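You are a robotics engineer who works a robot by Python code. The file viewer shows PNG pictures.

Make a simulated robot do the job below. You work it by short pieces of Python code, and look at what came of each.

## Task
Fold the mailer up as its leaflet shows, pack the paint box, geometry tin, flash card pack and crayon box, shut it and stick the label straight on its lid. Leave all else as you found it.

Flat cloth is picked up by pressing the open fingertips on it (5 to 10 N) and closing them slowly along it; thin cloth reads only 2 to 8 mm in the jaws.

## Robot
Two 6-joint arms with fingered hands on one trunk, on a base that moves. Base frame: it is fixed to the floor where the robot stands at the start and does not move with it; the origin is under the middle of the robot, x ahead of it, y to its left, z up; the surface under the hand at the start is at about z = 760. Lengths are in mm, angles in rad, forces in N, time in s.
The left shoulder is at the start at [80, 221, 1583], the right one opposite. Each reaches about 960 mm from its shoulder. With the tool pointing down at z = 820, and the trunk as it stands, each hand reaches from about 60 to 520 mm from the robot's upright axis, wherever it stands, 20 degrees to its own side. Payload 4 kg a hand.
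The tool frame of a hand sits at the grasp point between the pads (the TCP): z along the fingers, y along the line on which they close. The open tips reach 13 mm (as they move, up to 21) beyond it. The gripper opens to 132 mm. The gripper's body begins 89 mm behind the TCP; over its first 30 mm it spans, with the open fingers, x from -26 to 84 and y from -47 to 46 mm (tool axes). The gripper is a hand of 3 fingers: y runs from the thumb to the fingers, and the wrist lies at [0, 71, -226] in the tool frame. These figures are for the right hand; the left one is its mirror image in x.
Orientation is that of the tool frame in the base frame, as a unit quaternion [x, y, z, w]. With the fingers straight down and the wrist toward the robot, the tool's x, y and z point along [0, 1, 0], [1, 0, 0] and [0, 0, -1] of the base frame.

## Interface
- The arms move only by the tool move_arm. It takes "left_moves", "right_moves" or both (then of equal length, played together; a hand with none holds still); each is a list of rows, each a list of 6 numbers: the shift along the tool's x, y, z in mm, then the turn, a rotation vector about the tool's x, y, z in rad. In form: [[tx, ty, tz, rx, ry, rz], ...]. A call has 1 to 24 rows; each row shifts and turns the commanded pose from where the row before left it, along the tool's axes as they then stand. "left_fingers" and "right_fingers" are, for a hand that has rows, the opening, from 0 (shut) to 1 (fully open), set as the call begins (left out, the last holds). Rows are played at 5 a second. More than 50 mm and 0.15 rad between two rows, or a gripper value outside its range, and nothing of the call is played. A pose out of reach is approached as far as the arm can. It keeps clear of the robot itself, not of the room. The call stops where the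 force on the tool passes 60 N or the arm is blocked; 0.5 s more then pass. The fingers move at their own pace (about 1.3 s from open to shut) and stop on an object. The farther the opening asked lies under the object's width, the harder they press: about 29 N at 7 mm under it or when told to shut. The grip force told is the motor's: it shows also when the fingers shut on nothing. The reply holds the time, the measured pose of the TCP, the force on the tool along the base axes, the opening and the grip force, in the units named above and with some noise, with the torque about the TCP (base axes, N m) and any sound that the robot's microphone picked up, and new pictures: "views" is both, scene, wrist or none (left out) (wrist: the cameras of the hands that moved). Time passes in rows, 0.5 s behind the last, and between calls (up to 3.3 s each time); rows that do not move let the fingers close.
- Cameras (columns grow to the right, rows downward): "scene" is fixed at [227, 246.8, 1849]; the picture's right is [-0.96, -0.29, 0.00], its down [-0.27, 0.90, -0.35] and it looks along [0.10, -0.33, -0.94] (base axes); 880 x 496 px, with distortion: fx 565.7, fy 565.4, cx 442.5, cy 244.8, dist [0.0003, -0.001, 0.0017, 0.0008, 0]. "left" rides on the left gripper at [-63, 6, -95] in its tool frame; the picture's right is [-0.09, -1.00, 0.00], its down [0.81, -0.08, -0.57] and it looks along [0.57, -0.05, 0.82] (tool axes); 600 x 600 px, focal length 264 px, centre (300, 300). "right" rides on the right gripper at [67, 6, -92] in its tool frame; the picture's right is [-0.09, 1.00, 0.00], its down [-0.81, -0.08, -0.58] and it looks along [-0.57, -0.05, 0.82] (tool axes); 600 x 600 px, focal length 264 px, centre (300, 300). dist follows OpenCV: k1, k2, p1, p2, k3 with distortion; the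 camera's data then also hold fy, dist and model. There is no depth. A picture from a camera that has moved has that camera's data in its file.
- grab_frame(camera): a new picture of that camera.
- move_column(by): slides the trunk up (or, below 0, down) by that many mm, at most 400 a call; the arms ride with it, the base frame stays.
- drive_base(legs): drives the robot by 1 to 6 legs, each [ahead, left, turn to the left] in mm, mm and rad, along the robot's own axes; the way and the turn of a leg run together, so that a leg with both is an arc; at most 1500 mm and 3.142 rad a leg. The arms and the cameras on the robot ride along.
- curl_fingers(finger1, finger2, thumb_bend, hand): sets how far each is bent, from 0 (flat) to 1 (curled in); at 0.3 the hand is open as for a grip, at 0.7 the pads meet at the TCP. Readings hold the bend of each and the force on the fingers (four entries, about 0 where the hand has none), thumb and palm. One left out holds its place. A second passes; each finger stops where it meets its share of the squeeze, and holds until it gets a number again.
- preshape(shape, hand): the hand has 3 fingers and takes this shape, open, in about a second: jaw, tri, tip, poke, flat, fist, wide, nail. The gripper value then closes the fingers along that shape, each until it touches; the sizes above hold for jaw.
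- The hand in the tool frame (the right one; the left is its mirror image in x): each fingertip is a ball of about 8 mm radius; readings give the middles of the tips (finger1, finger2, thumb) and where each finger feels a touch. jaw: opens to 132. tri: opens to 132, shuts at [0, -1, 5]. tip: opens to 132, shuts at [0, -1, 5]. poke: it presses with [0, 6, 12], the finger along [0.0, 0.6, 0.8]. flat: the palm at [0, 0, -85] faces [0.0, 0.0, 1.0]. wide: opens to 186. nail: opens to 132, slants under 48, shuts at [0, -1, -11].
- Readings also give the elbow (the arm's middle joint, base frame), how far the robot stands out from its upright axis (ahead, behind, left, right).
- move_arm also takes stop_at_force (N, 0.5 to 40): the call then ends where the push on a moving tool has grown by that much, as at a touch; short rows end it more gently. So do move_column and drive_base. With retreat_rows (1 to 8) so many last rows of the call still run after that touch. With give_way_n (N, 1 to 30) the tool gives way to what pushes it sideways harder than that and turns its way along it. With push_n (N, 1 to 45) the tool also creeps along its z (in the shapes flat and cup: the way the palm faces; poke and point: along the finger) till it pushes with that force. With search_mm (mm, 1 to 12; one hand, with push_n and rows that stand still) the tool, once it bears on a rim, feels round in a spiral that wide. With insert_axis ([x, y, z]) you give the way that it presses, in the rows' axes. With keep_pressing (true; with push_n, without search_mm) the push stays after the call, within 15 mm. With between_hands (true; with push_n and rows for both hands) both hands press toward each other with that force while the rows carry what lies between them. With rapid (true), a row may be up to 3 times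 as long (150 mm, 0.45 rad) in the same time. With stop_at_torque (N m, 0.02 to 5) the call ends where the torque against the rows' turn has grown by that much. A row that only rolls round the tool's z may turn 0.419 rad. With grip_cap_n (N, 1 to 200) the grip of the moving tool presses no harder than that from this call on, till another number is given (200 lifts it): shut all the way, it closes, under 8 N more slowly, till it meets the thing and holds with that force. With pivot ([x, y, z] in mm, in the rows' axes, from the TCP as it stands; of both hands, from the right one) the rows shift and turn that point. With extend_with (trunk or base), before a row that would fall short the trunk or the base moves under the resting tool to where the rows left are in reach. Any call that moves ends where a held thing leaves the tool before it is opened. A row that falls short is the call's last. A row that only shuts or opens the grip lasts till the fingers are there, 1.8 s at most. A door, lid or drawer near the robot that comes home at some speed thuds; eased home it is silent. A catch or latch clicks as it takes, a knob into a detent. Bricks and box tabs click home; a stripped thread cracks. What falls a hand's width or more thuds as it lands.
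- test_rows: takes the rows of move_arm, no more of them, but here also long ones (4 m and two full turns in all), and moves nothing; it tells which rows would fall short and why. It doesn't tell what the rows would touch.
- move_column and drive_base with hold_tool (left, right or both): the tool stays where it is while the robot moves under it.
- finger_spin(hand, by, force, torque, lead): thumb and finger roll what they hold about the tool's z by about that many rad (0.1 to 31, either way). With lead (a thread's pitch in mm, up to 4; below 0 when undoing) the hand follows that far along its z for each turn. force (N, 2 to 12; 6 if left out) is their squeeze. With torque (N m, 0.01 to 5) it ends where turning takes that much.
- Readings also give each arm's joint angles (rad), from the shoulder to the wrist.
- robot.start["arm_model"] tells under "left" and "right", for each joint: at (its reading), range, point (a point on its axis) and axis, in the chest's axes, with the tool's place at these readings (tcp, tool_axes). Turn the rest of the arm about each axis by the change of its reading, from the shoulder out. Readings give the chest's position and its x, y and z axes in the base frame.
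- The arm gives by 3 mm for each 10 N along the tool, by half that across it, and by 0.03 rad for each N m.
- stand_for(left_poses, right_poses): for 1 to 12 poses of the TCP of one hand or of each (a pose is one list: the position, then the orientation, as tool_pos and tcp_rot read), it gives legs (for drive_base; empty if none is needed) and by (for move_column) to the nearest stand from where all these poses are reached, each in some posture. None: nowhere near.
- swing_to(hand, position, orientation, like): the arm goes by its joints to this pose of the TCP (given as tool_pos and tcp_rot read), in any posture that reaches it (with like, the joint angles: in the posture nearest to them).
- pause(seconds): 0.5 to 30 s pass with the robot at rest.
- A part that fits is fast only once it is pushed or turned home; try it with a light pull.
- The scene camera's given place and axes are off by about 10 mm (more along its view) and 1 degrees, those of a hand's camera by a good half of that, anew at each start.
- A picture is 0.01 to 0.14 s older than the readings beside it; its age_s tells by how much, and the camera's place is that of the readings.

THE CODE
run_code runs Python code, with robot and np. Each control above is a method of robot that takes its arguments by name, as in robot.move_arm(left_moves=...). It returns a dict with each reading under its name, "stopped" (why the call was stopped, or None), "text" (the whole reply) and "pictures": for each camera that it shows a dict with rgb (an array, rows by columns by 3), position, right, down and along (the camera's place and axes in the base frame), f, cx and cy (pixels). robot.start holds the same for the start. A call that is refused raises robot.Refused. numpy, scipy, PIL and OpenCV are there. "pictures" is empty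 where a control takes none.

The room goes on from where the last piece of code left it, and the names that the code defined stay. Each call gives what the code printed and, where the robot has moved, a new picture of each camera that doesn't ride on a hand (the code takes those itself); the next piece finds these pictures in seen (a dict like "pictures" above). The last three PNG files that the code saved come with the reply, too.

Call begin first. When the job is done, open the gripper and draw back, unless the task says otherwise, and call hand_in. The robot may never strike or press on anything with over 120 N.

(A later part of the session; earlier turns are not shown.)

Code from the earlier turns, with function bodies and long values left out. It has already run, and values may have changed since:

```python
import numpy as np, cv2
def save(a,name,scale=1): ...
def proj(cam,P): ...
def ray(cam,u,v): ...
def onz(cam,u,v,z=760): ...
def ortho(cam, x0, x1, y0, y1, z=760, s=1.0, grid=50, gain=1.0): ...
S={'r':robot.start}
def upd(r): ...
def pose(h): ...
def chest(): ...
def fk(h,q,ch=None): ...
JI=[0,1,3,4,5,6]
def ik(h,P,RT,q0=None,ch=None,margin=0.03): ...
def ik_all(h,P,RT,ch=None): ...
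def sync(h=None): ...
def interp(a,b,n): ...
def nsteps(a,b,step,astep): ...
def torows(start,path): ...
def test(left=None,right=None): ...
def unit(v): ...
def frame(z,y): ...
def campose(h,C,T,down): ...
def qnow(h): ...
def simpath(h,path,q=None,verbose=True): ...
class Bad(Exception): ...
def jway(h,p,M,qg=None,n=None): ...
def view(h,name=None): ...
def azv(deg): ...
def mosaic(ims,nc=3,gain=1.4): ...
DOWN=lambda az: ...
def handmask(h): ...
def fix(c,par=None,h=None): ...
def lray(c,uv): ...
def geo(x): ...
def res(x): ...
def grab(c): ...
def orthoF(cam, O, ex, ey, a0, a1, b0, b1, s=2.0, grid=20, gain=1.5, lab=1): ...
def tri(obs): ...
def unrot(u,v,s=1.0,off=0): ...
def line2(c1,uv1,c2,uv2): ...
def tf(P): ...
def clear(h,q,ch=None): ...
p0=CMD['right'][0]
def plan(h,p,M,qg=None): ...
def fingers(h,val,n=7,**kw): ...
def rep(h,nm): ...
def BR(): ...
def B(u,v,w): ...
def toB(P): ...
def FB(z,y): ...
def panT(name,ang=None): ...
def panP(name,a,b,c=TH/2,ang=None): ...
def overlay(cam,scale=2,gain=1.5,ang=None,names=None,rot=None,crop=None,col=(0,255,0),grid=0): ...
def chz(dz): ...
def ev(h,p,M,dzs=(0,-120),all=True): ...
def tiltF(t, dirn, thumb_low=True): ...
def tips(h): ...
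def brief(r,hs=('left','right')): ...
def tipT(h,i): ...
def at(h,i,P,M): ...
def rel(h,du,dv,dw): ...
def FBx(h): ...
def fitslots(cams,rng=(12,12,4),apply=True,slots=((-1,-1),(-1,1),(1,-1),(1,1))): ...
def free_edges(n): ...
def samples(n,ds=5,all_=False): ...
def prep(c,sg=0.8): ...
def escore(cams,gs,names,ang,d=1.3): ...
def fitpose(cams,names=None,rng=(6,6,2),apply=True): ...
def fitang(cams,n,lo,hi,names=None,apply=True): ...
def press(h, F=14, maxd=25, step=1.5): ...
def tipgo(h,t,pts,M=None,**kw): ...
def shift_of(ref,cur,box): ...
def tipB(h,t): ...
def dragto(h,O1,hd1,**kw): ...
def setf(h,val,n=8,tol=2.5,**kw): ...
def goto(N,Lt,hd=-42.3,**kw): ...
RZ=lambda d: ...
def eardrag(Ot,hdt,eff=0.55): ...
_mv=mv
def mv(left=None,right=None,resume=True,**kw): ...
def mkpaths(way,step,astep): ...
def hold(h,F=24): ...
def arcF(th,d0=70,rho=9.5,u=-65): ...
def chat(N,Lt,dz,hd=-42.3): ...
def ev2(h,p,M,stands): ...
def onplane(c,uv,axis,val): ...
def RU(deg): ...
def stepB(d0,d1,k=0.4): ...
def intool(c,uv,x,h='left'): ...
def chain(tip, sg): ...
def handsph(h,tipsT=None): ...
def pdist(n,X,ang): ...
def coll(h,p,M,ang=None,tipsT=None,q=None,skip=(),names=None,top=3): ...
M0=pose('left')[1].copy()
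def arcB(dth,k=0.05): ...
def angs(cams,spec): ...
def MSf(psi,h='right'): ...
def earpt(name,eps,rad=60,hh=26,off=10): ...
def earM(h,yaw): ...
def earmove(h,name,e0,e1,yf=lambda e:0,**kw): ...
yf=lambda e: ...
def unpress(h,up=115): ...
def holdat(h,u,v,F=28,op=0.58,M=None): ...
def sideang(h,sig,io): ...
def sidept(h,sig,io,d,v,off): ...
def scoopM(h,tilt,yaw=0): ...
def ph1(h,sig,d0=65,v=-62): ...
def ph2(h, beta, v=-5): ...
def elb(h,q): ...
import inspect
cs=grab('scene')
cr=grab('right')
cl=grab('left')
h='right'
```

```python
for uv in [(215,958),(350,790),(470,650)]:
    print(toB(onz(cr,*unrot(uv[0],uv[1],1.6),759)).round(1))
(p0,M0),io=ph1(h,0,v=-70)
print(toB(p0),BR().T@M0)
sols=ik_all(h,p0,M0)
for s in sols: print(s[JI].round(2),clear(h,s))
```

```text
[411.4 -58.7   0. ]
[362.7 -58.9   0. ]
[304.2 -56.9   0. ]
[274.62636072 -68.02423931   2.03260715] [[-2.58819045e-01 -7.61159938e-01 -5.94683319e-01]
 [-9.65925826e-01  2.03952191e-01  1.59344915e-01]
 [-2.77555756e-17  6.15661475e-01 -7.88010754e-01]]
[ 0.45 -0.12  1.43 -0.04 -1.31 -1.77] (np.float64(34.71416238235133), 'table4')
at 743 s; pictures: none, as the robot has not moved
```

```python
h='right'
c=toB(pose(h)[0]); print(c)
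mv(right=[B(c[0],c[1],130),B(330,-90,170)],step=30,quiet=True)
pa=p0+BR()@np.array([30,-50,130.])
w=plan(h,pa,M0,sols[0])
qs=simpath(h,w)
for (p_,M_),q_ in list(zip(w,qs))[::3]:
    print(toB(p_).round(0),coll(h,p_,M_,q=q_),clear(h,q_))
```

```text
[289.44673982 -70.92316282  73.4       ]
right clear 83 cabinet6 zmin 891 q [ 0.63 -0.25  1.94 -0.03 -1.67 -1.96]
[340. -86. 168.] [(152, 'IR', 'th_9'), (155, 'table', 'th_9'), (159, 'DR', 'th_9')] (np.float64(153.3059412854195), 'cabinet5')
[365. -72. 165.] [(143, 'IR', 'th_9'), (145, 'table', 'th_9'), (164, 'PR', 'th_9')] (np.float64(145.5147699661459), 'cabinet5')
[384. -57. 166.] [(136, 'IR', 'th_9'), (138, 'table', 'th_9'), (166, 'PR', 'th_9')] (np.float64(144.92266572073893), 'cabinet5')
[395. -40. 170.] [(132, 'IR', 'th_9'), (132, 'table', 'th_9'), (168, 'PR', 'th_9')] (np.float64(128.3012294907668), 'cabinet6')
[398. -25. 174.] [(126, 'table', 'th_9'), (129, 'IR', 'th_9'), (169, 'PR', 'th_9')] (np.float64(100.45755100196507), 'cabinet6')
[393. -14. 177.] [(121, 'table', 'th_9'), (126, 'IR', 'th_9'), (169, 'PR', 'th_9')] (np.float64(84.29742894839852), 'cabinet6')
[381.  -7. 178.] [(115, 'table', 'th_9'), (121, 'IR', 'th_9'), (168, 'PR', 'th_9')] (np.float64(87.92389479078282), 'cabinet6')
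[365.  -7. 175.] [(109, 'table', 'th_9'), (116, 'IR', 'th_9'), (164, 'PR', 'th_9')] (np.float64(111.04516255693764), 'cabinet6')
[347. -15. 170.] [(102, 'table', 'th_9'), (110, 'IR', 'th_9'), (153, 'DR', 'f1_9')] (np.float64(145.51336780710992), 'cabinet6')
[330. -30. 161.] [(103, 'IR', 'th_9'), (134, 'DR', 'f1_9'), (156, 'PR', 'th_9')] (np.float64(180.09026317747828), 'table4')
[315. -54. 151.] [(99, 'IR', 'th_9'), (138, 'DR', 'f2_9'), (154, 'PR', 'th_9')] (np.float64(191.07903094144828), 'cabinet4')
[306. -83. 141.] [(99, 'IR', 'th_9'), (152, 'FR', 'f1_9'), (155, 'DR', 'f2_9')] (np.float64(197.69638966459587), 'cabinet2')
[ 305. -118.  132.] [(107, 'IR', 'th_9'), (141, 'FR', 'f1_9'), (142, 'F', 'f1_9')] (np.float64(197.69599724089323), 'cabinet2')
at 744 s; pictures: scene
```

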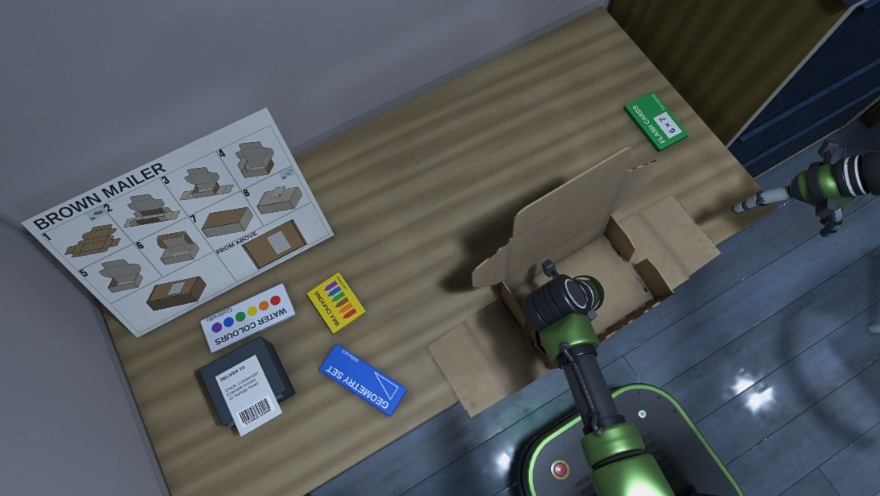

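```python
mv(right=w,step=35,astep=0.13,quiet=True,still=1)
r=upd(robot.curl_fingers(finger1=0.1,finger2=0.1,thumb_bend=0.68,hand='right'))
r=upd(robot.pause(seconds=1.0))
print(r['right_fingertips'], FBx('left'), toB(pose('left')[0]), qnow('right')[JI].round(2))
tS=np.array(r['right_fingertips'][2],float); print(tS)
(p0,M0),io=ph1(h,0,v=-70)
for dv,dw in [(-50,60),(-40,-6),(-20,-6),(0,-6),(0,0)]:
    pp=p0+BR()@np.array([0,dv,dw]); print(dv,dw,coll(h,pp,M0))
```

```text
[[12.6, 95.1, -6.2], [-11.6, 95.1, -5.9], [0.2, -12.7, 5.3]] [-3.3673991  -4.04235368 27.8       ] [-50.5214548  -12.19287552  17.        ] [ 0.63 -0.26  1.95 -0.04 -1.68 -1.96]
[  0.2 -12.7   5.3]
-50 60 [(57, 'IR', 'th_9'), (83, 'FR', 'f1_9'), (83, 'PR', 'th_9')]
-40 -6 [(28, 'IR', 'th_9'), (50, 'PR', 'f2_9'), (50, 'SR', 'f2_9')]
-20 -6 [(11, 'IR', 'th_8'), (50, 'PR', 'f2_9'), (50, 'SR', 'f2_9')]
0 -6 [(0, 'IR', 'th_7'), (50, 'PR', 'f2_9'), (50, 'SR', 'f2_9')]
0 0 [(-5, 'IR', 'th_7'), (56, 'PR', 'f2_9'), (56, 'SR', 'f2_9')]
at 755 s; pictures: scene
```

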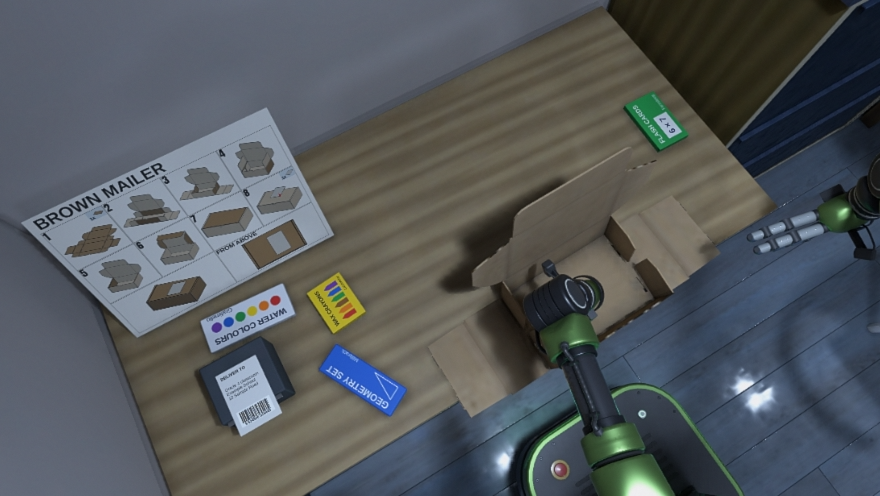

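```python
mv(right=[(p0+BR()@np.array([0,-45,60]),M0),(p0+BR()@np.array([0,-40,-14]),M0)],step=20,quiet=True,still=2)
mv(right=[(p0+BR()@np.array([0,-18,-14]),M0)],step=6,quiet=True,still=2)
p,M=pose(h); print(toB(p+M@tS),FBx(h))
cr=grab('right'); save(overlay(cr,1.6,1.3),'b.png')
```

```text
[281.15252214 -89.01201171 -22.59500754] [-0.11862193 -0.77196427 -0.1       ]
at 759 s; pictures: scene, b.png
```

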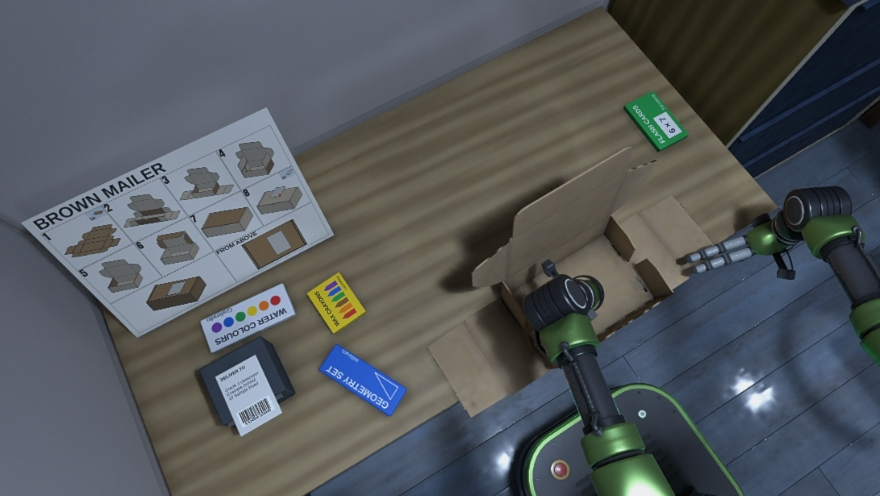

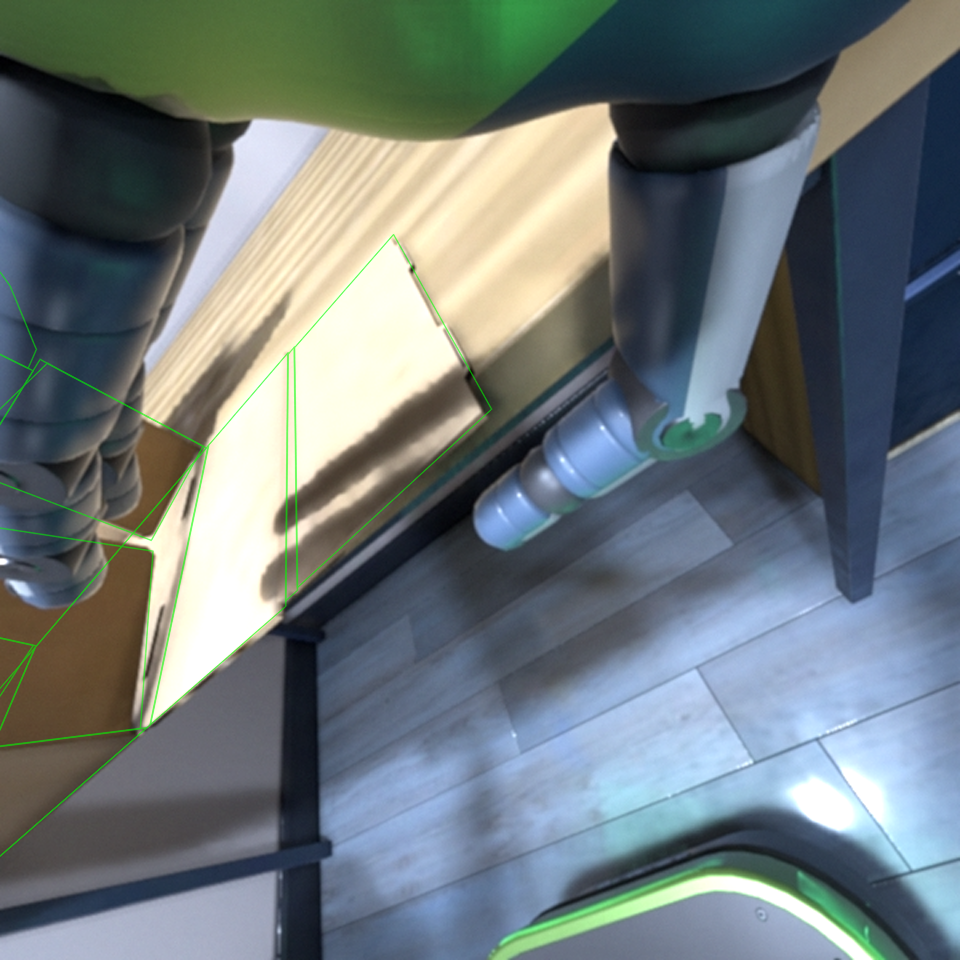

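```python
for tl,yw in [(38,15),(38,0),(50,15),(50,5),(55,5)]:
    M=scoopM(h,tl,yw); out=[]
    q=qnow(h)
    for sig in (0,30,60,90):
        io=min(25,sig*0.6); d=65-8*np.radians(sig+io)
        p_,M_=at(h,tS,B(*sidept(h,sig,io,d,-68,9.5)),M)
        q,e,a=ik(h,p_,M_,q); out.append((sig,round(e,1),round(clear(h,q)[0]),clear(h,q)[1],q[JI].round(2).tolist(),coll(h,p_,M_,sideang(h,sig,io),skip=('th_9','th_8'),top=2)))
    print(tl,yw); [print('  ',o) for o in out]
```

```text
38 15
   (0, np.float64(0.0), 36, 'table4', [0.45, -0.11, 1.43, -0.04, -1.31, -1.77], [(-5, 'IR', 'th_7'), (56, 'PR', 'f2_9')])
   (30, np.float64(0.0), 128, 'table4', [0.36, -0.2, 1.79, -0.04, -1.58, -1.69], [(10, 'IR', 'th_7'), (70, 'PR', 'th_7')])
   (60, np.float64(0.0), 175, 'table4', [0.15, -0.25, 1.97, -0.04, -1.72, -1.48], [(19, 'IR', 'th_7'), (59, 'PR', 'th_7')])
   (90, np.float64(0.0), 183, 'table4', [-0.1, -0.26, 2.0, -0.03, -1.75, -1.23], [(20, 'IR', 'th_7'), (46, 'PR', 'th_7')])
38 0
   (0, np.float64(0.0), 36, 'table4', [0.43, -0.06, 1.38, -0.03, -1.3, -2.01], [(-6, 'table', 'th_4'), (-4, 'IR', 'th_7')])
   (30, np.float64(0.0), 128, 'table4', [0.35, -0.15, 1.74, -0.03, -1.58, -1.93], [(11, 'IR', 'th_7'), (71, 'PR', 'th_7')])
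   (60, np.float64(0.0), 175, 'table4', [0.15, -0.2, 1.92, -0.04, -1.72, -1.74], [(20, 'IR', 'th_7'), (59, 'PR', 'th_7')])
   (90, np.float64(0.0), 183, 'table4', [-0.09, -0.21, 1.95, -0.04, -1.75, -1.51], [(21, 'IR', 'th_7'), (46, 'PR', 'th_7')])
50 15
   (0, np.float64(0.0), 21, 'table4', [0.59, -0.06, 1.3, 0.17, -1.31, -1.97], [(-1, 'IR', 'th_7'), (51, 'table', 'body')])
   (30, np.float64(0.0), 113, 'table4', [0.51, -0.17, 1.7, 0.17, -1.57, -1.84], [(14, 'IR', 'th_7'), (69, 'PR', 'th_7')])
   (60, np.float64(0.0), 161, 'table4', [0.31, -0.26, 1.91, 0.17, -1.67, -1.62], [(20, 'IR', 'th_7'), (55, 'PR', 'th_7')])
   (90, np.float64(0.0), 168, 'table4', [0.06, -0.3, 1.96, 0.17, -1.64, -1.37], [(19, 'IR', 'th_7'), (41, 'PR', 'th_7')])
50 5
   (0, np.float64(0.0), 21, 'table4', [0.57, -0.0, 1.25, 0.16, -1.33, -2.11], [(-1, 'IR', 'th_7'), (33, 'table', 'palm')])
   (30, np.float64(0.0), 113, 'table4', [0.49, -0.12, 1.65, 0.16, -1.6, -1.99], [(14, 'IR', 'th_7'), (69, 'PR', 'th_7')])
   (60, np.float64(0.0), 161, 'table4', [0.3, -0.2, 1.86, 0.17, -1.7, -1.78], [(21, 'IR', 'th_7'), (55, 'PR', 'th_7')])
   (90, np.float64(0.0), 168, 'table4', [0.07, -0.24, 1.92, 0.17, -1.68, -1.55], [(20, 'IR', 'th_7'), (41, 'PR', 'th_7')])
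55 5
   (0, np.float64(0.0), 14, 'table4', [0.61, 0.04, 1.16, 0.23, -1.34, -2.18], [(1, 'IR', 'th_7'), (25, 'table', 'palm')])
   (30, np.float64(0.0), 106, 'table4', [0.54, -0.1, 1.59, 0.23, -1.62, -2.04], [(16, 'IR', 'th_7'), (68, 'PR', 'th_7')])
   (60, np.float64(0.0), 153, 'table4', [0.36, -0.19, 1.82, 0.25, -1.7, -1.83], [(21, 'IR', 'th_7'), (54, 'PR', 'th_7')])
   (90, np.float64(0.0), 161, 'table4', [0.13, -0.24, 1.88, 0.26, -1.66, -1.61], [(19, 'IR', 'th_7'), (39, 'PR', 'th_7')])
at 759 s; pictures: none, as the robot has not moved
```

```python
M=M0
tipgo(h,tS,[(280,-67.5,-21)],M,step=4,stop_at_force=3)
tipgo(h,tS,[(280,-68,10)],M,step=5)
cr=grab('right'); save(overlay(cr,1.6,1.0,ang=sideang(h,5,3)),'b.png')
```

```text
r tip [279.7 -68.3 -19.4] F [ 1.4 -1.   0. ] [0.0, 0.0, 0.0, 0.1, 0.1, 0.0] | other F [-2.2 -4.8 28.1]
r tip [279.4 -68.4  12.2] F [ 0.4 -0.2 -0.5] [0.0, 0.0, 0.0, 0.0, 0.3, 0.0] | other F [-2.9 -4.1 27.9]
at 763 s; pictures: scene, b.png
```

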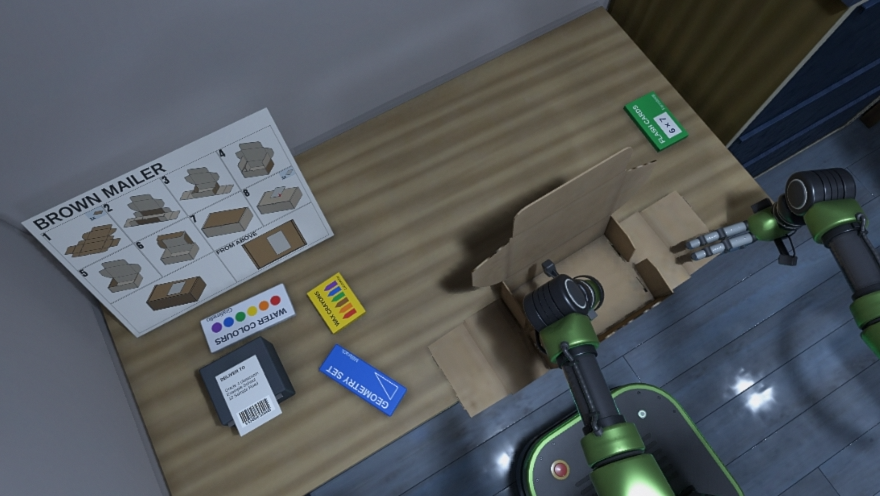

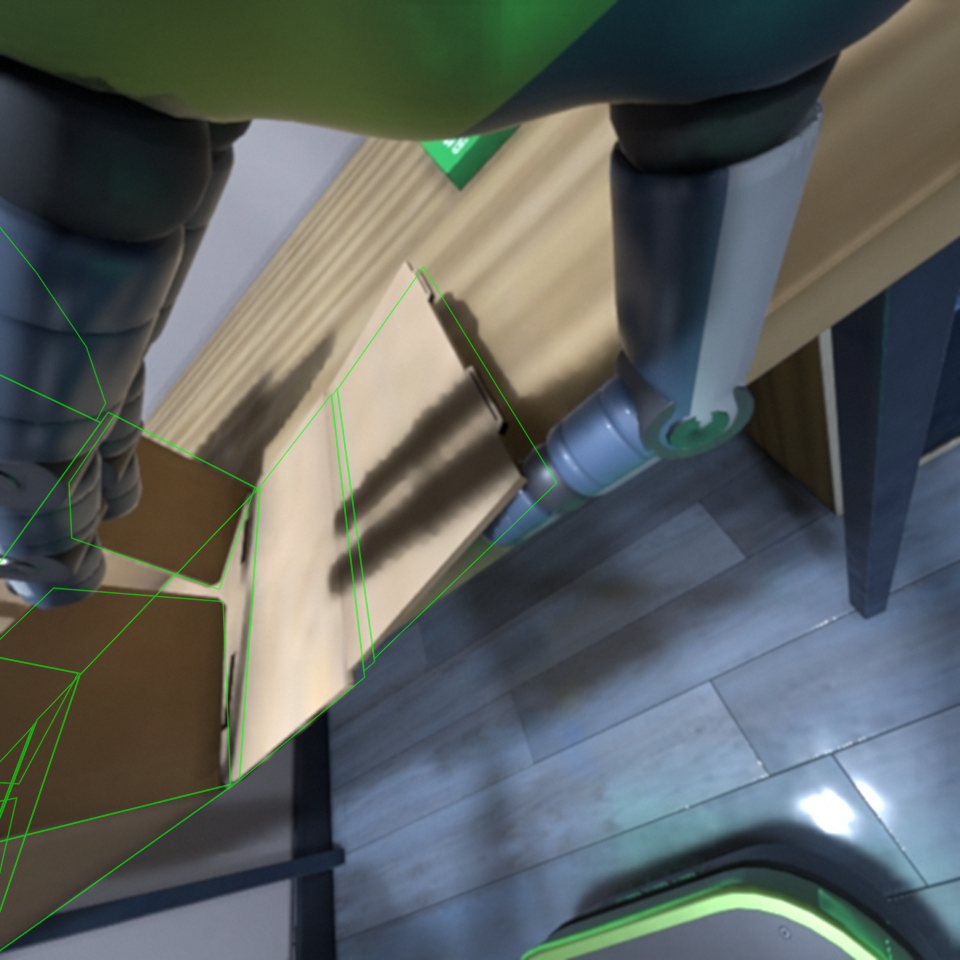

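```python
tipgo(h,tS,[(277,-68,16),(275,-15,17)],M,step=10)
def ph1b(h,sig,v=-15,d0=62,iomax=25):
    io=min(iomax,sig*0.7); d=d0-8*np.radians(sig+io)
    return at(h,tS,B(*sidept(h,sig,io,d,v,9.5)),scoopM(h,38,15)),io
w=[ph1b(h,s_)[0] for s_ in (10,16,22,28,34,40)]
mv(right=w,step=10,quiet=True,still=2)
p,M=pose(h); print(toB(p+M@tS),FBx(h),S['r']['right_finger forces'],FBx('left'))
cr=grab('right'); save(overlay(cr,1.6,1.0,ang=sideang(h,40,25)),'b.png')
```

```text
r tip [274.6 -16.8  17.9] F [-0.5  0.7 -0.3] [0.0, 0.0, 0.0, 0.0, 0.4, 0.1] | other F [-2.3 -3.5 28.6]
[225.17014242 -15.9765877  104.00499246] [ 0.08000148 -0.99679474 -0.2       ] [0.1, 0.0, 0.1, 0.0, 1.0, 0.0] [-2.23818875 -4.11223919 28.2       ]
at 769 s; pictures: scene, b.png
```

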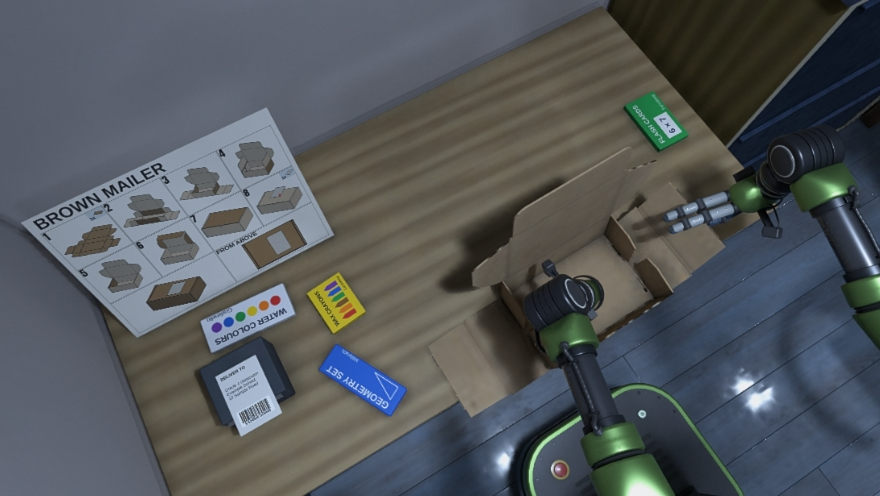

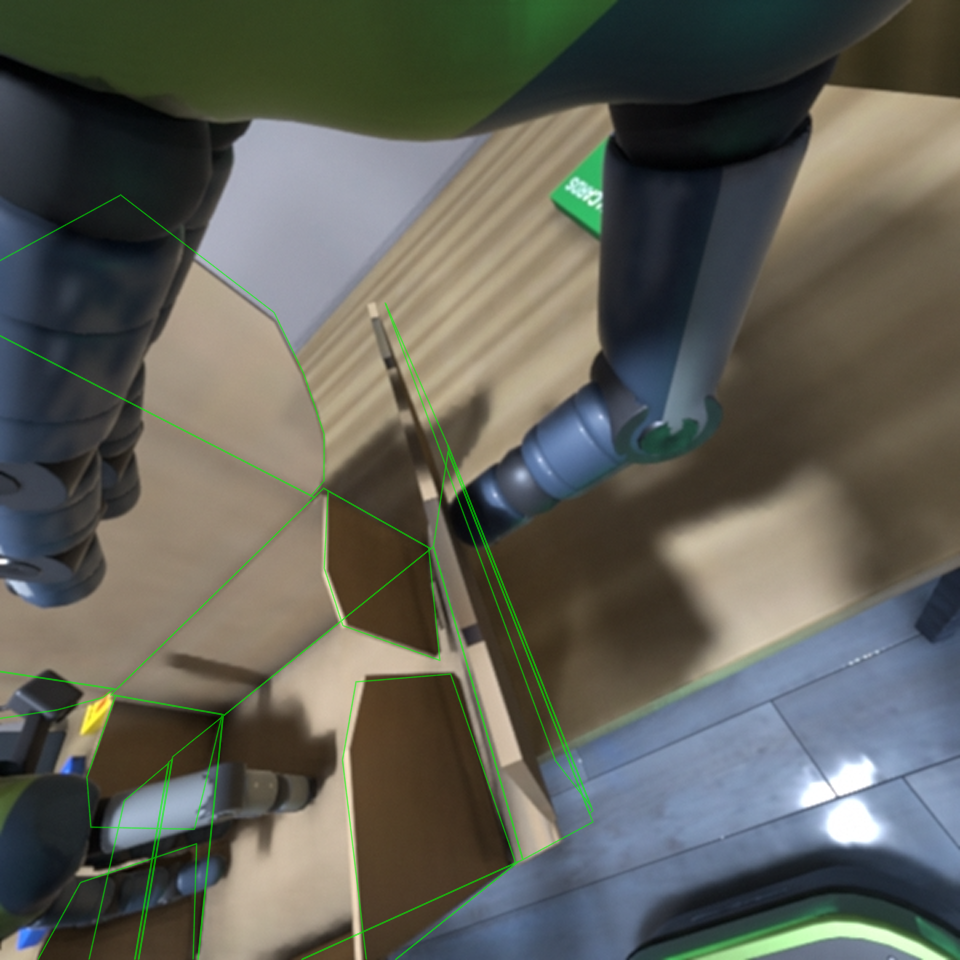

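```python
w=[ph1b(h,s_,iomax=18)[0] for s_ in (48,54,60,66,72,78,84,90)]
mv(right=w,step=10,quiet=True,still=2)
p,M=pose(h); print(toB(p+M@tS),FBx(h),S['r']['right_finger forces'],FBx('left'))
cr=grab('right'); save(overlay(cr,1.6,1.2,ang=sideang(h,90,18)),'b.png')
cs=grab('scene'); save(overlay(cs,4,1.3,ang=sideang(h,90,18),crop=(520,120,800,360)),'a.png')
```

```text
[120.84094776 -15.54168356 141.30499246] [ 0.92690924 -1.04920887  0.8       ] [0.0, 0.0, 0.0, 0.1, 0.9, 0.1] [-2.61290621 -4.4432782  29.4       ]
at 773 s; pictures: scene, b.png, a.png
```

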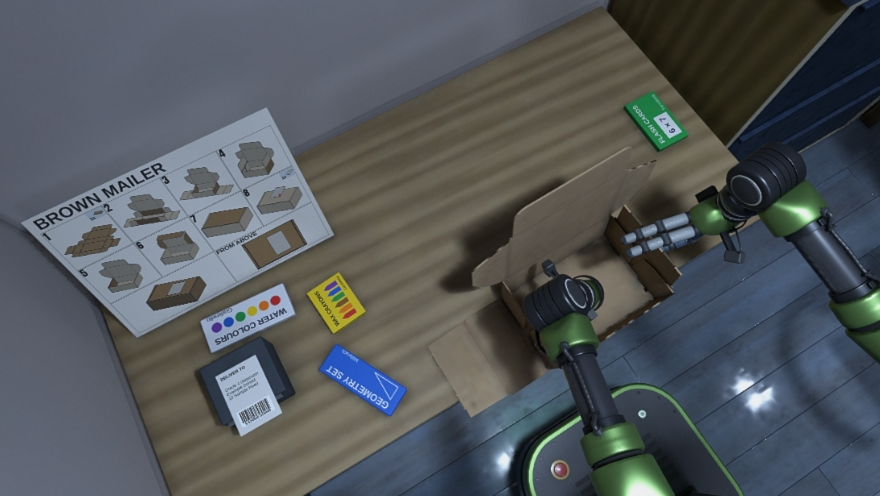

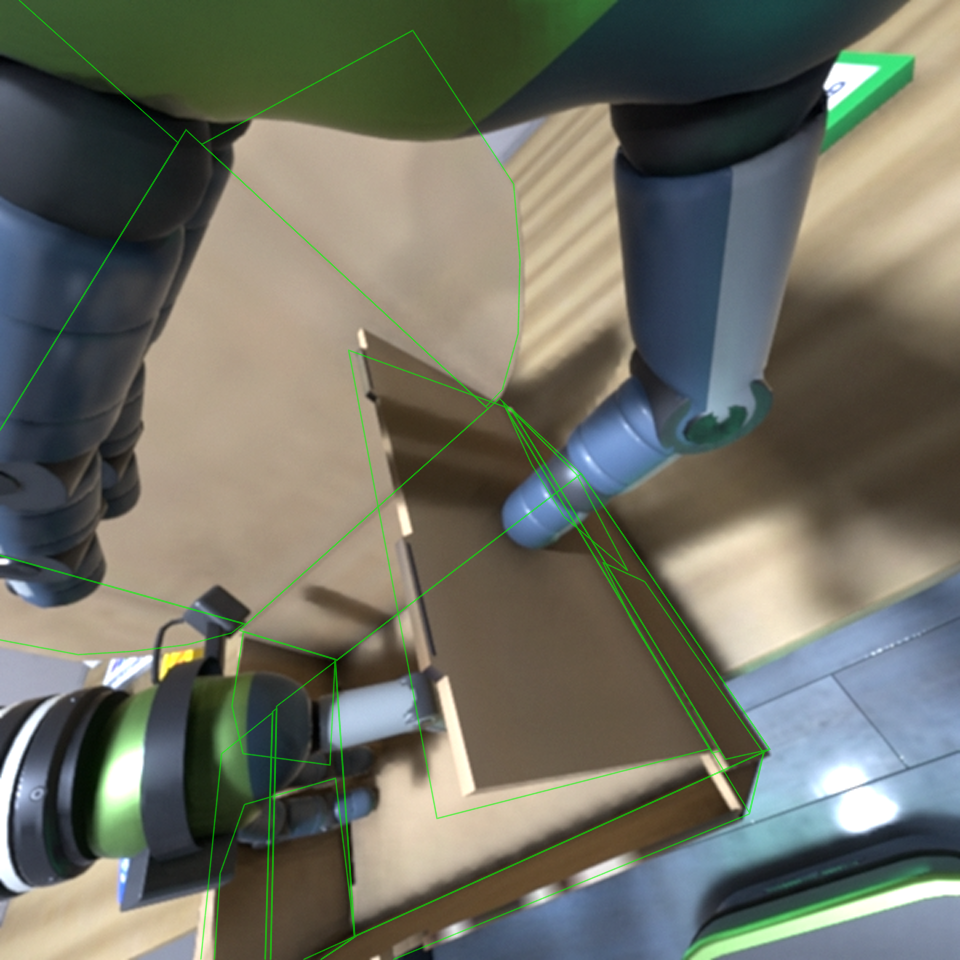

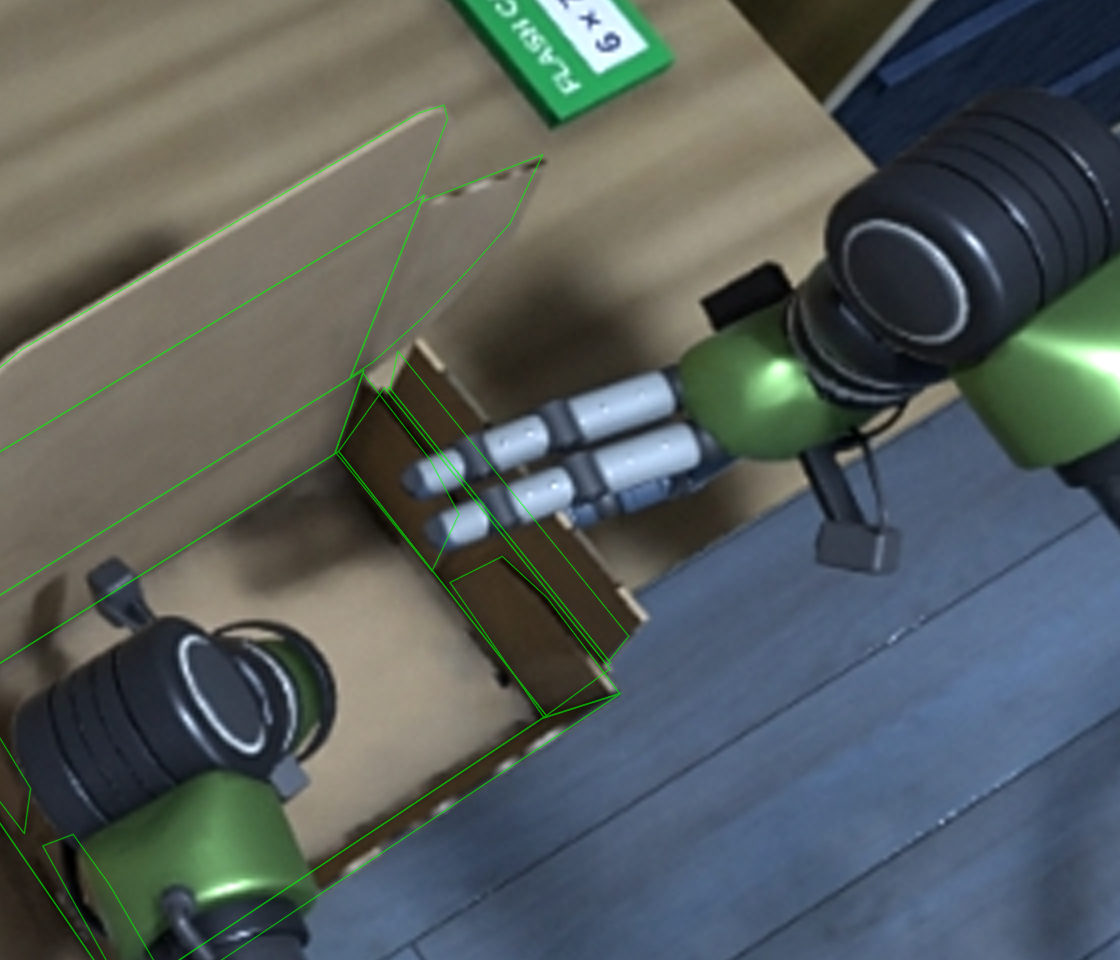

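```python
def hh(h,p,M,tipsT=None):
    o='left' if h=='right' else 'right'
    C,Rr,nm=handsph(h,tipsT); X=p+C@M.T
    po,Mo=pose(o); C2,R2,nm2=handsph(o); X2=po+C2@Mo.T
    d=np.linalg.norm(X[:,None]-X2[None],axis=2)-Rr[:,None]-R2[None]
    i,j=np.unravel_index(d.argmin(),d.shape); return round(d[i,j]),nm[i],nm2[j]
def ph1c(h,io,tl,v=-15):
    d=np.interp(io,[18,90,120],[48,42,40])
    return at(h,tS,B(*sidept(h,90,io,d,v,9.5)),scoopM(h,tl,15))
q=qnow(h)
for io,tl in [(30,38),(50,38),(70,38),(90,38),(105,34),(120,30)]:
    p_,M_=ph1c(h,io,tl); q,e,a=ik(h,p_,M_,q)
    print(io,toB(p_+M_@tS).round(0),round(e,1),q[JI].round(2),hh(h,p_,M_),coll(h,p_,M_,sideang(h,90,io),skip=('th_9',),top=3))
```

```text
30 [111. -15. 135.] 0.0 [-0.1  -0.12  1.86 -0.03 -1.75 -1.23] (53, 'f1_9', 'body') [(14, 'IR', 'th_8'), (40, 'PR', 'th_8'), (46, 'SR', 'th_8')]
50 [ 97. -15. 126.] 0.0 [-0.14 -0.12  1.83 -0.03 -1.73 -1.19] (36, 'f1_9', 'body') [(11, 'IR', 'th_8'), (33, 'PR', 'th_7'), (39, 'SR', 'th_7')]
70 [ 87. -15. 113.] 0.0 [-0.17 -0.11  1.79 -0.03 -1.69 -1.16] (21, 'f1_9', 'body') [(8, 'IR', 'th_8'), (22, 'PR', 'th_6'), (28, 'SR', 'th_6')]
90 [ 82. -15.  98.] 0.0 [-0.18 -0.11  1.74 -0.03 -1.65 -1.14] (9, 'f1_9', 'body') [(3, 'IR', 'th_8'), (9, 'PR', 'th_6'), (15, 'SR', 'th_6')]
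105 [ 81. -15.  86.] 0.0 [-0.23 -0.09  1.7  -0.09 -1.66 -1.1 ] (0, 'f1_9', 'body') [(0, 'IR', 'th_8'), (2, 'PR', 'th_5'), (7, 'SR', 'th_5')]
120 [ 83. -15.  75.] 0.0 [-0.26 -0.07  1.66 -0.15 -1.68 -1.07] (-7, 'f1_9', 'palm') [(-6, 'IR', 'th_6'), (-4, 'PR', 'th_5'), (-1, 'SR', 'th_5')]
at 773 s; pictures: none, as the robot has not moved
```

```python
mv(right=[ph1c(h,io,38) for io in (30,45,60)],step=8,quiet=True,still=1)
print(FBx(h),S['r']['right_finger forces'])
r=upd(robot.curl_fingers(finger1=0.38,finger2=0.38,hand='right')); print(r['right_fingertips'])
for io in (75,90,100): print(hh(h,*ph1c(h,io,38)),coll(h,*ph1c(h,io,38),sideang(h,90,io),skip=('th',)))
mv(right=[ph1c(h,io,38) for io in (75,90,100)],step=8,quiet=True,still=2)
p,M=pose(h); print(toB(p+M@tS),FBx(h),S['r']['right_finger forces'],FBx('left'))
cr=grab('right'); save(overlay(cr,1.6,1.2,ang=sideang(h,90,100)),'b.png')
cs=grab('scene'); save(overlay(cs,4,1.3,ang=sideang(h,90,100),crop=(520,120,800,360)),'a.png')
```

```text
[0.6170193  0.81196501 0.8       ] [0.0, 0.1, 0.0, 0.0, 1.5, 0.1]
[[11.8, 72.9, 4.5], [-11.6, 73.0, 5.4], [0.0, -13.1, 2.5]]
(20, 'f1_9', 'body') [(80, 'Lid', 'f2_9'), (81, 'DR', 'bracket'), (100, 'T', 'bracket')]
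(13, 'f1_9', 'palm') [(78, 'Lid', 'f2_9'), (80, 'DR', 'bracket'), (95, 'Bk', 'f2_9')]
(10, 'f1_9', 'palm') [(77, 'Lid', 'f2_9'), (79, 'DR', 'bracket'), (90, 'Bk', 'f2_9')]
[ 79.55888273 -14.39924387  92.51603262] [-0.62207729  0.25103754  2.5       ] [0.1, 0.1, 0.0, 0.1, 2.5, 0.0] [-1.88967836 -4.20465405 28.1       ]
at 780 s; pictures: scene, b.png, a.png
```

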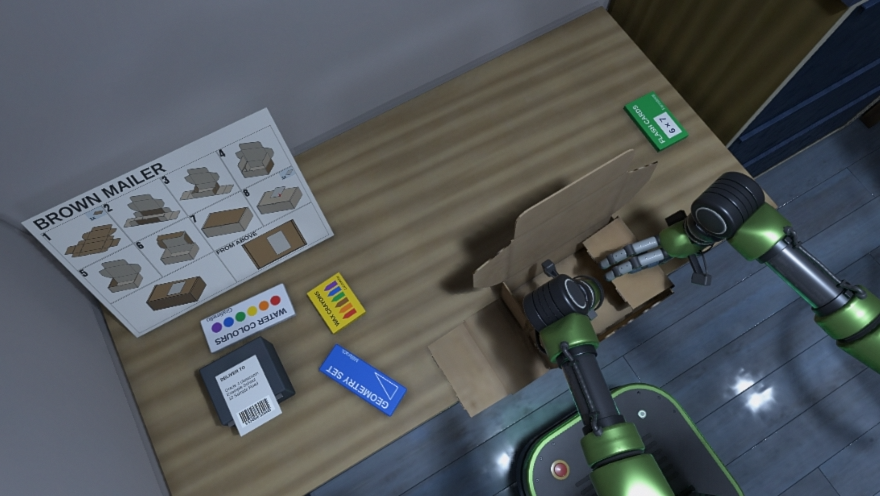

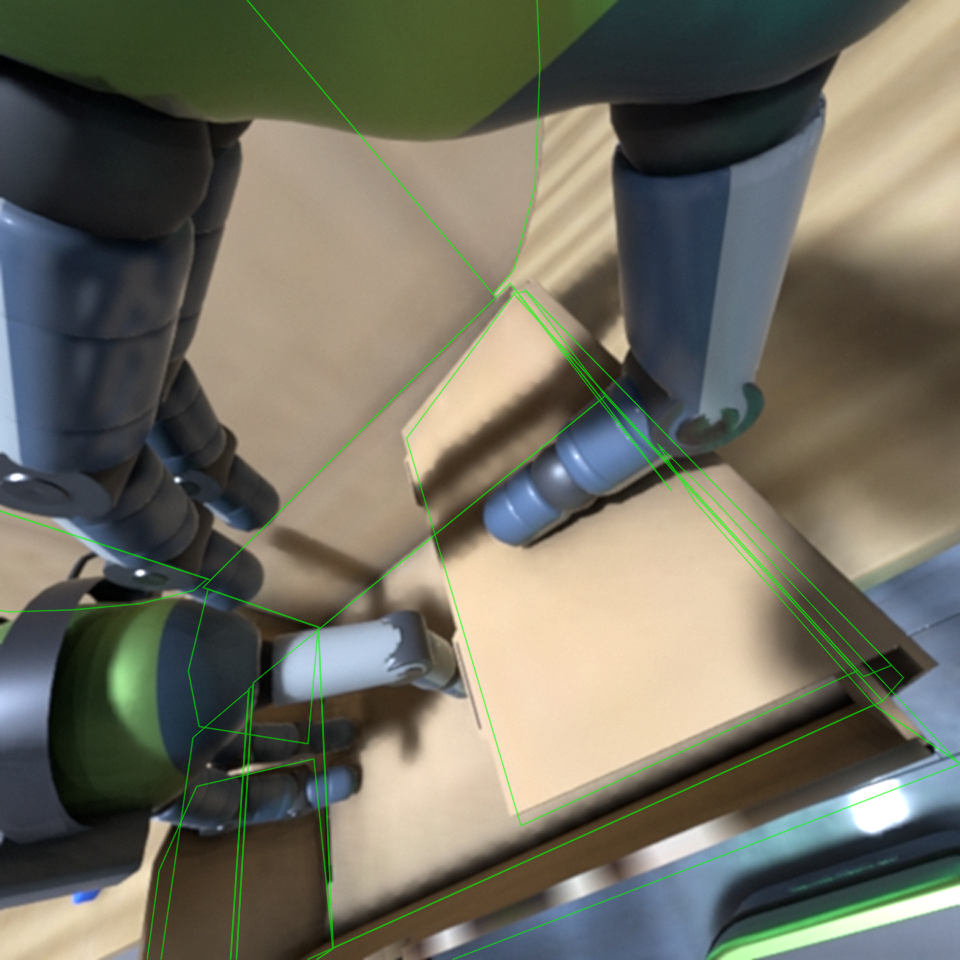

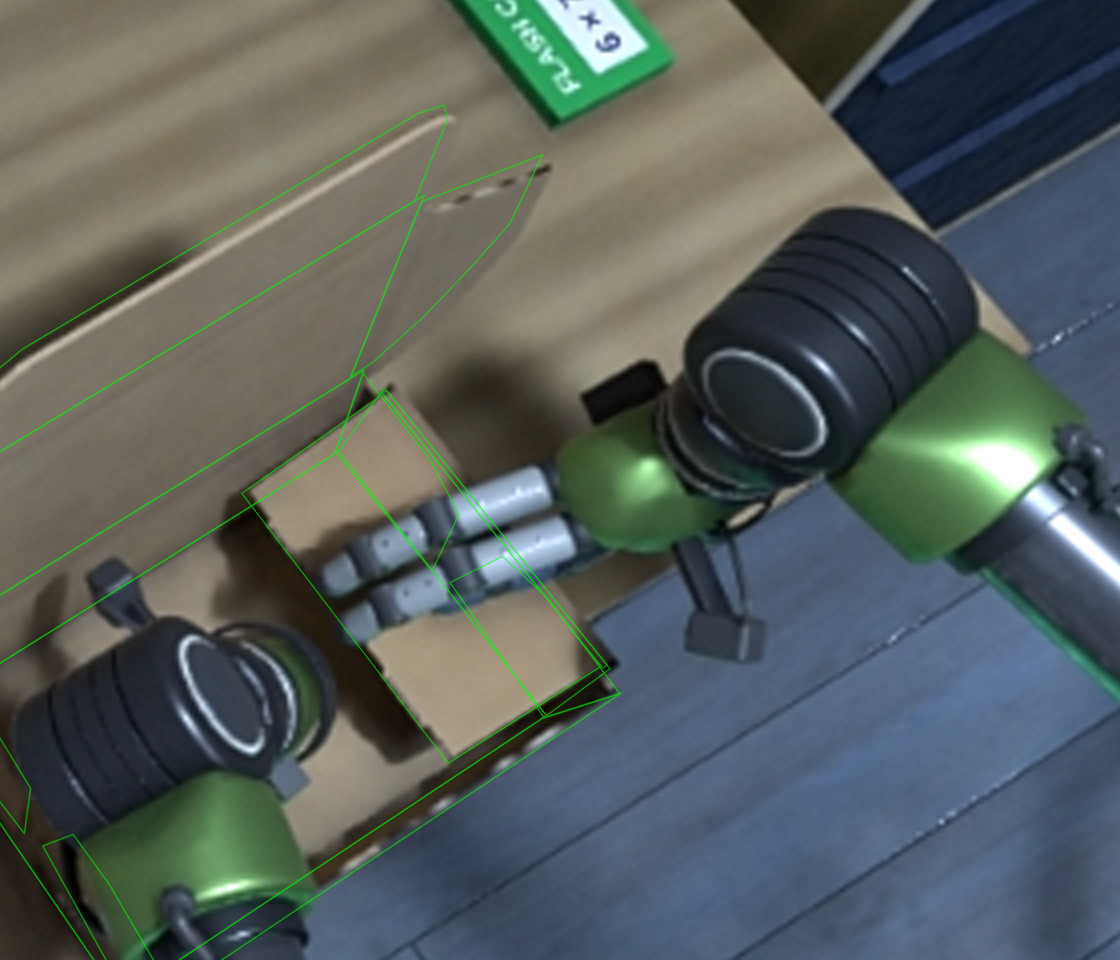

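```python
w=[ph1c(h,io,38) for io in (85,70,55,40)]
w+=[at(h,tS,B(*sidept(h,s_,35,48,-15,12)),scoopM(h,38,15)) for s_ in (85,75,65,55,45,35)]
mv(right=w,step=10,quiet=True,still=2)
p,M=pose(h); print(toB(p+M@tS),FBx(h),S['r']['right_finger forces'],FBx('left'))
cr=grab('right'); cs=grab('scene'); cl=grab('left')
best=[]
gs=[prep(c,1.0) for c in (cr,cs)]
for sg in np.arange(30,80,2.):
    for io in np.arange(0,80,3.):
        best.append((escore([cr,cs],gs,['SR','IR'],sideang(h,sg,io),1.6),sg,io))
best.sort(reverse=True); print(best[:4]); _,sg,io=best[0]
save(overlay(cr,1.6,1.2,ang=sideang(h,sg,io)),'b.png')
save(overlay(cs,4,1.3,ang=sideang(h,sg,io),crop=(520,120,800,360)),'a.png')
```

```text
[226.77306214 -16.41159926  96.00277025] [-0.58207655 -0.24735984  0.2       ] [0.0, 0.0, 0.0, 0.0, 0.0, 0.0] [-2.51175565 -3.95361652 28.8       ]
[(np.float32(123.88868), np.float64(70.0), np.float64(51.0)), (np.float32(122.84703), np.float64(68.0), np.float64(51.0)), (np.float32(120.5208), np.float64(70.0), np.float64(54.0)), (np.float32(119.50105), np.float64(68.0), np.float64(54.0))]
at 786 s; pictures: scene, b.png, a.png
```

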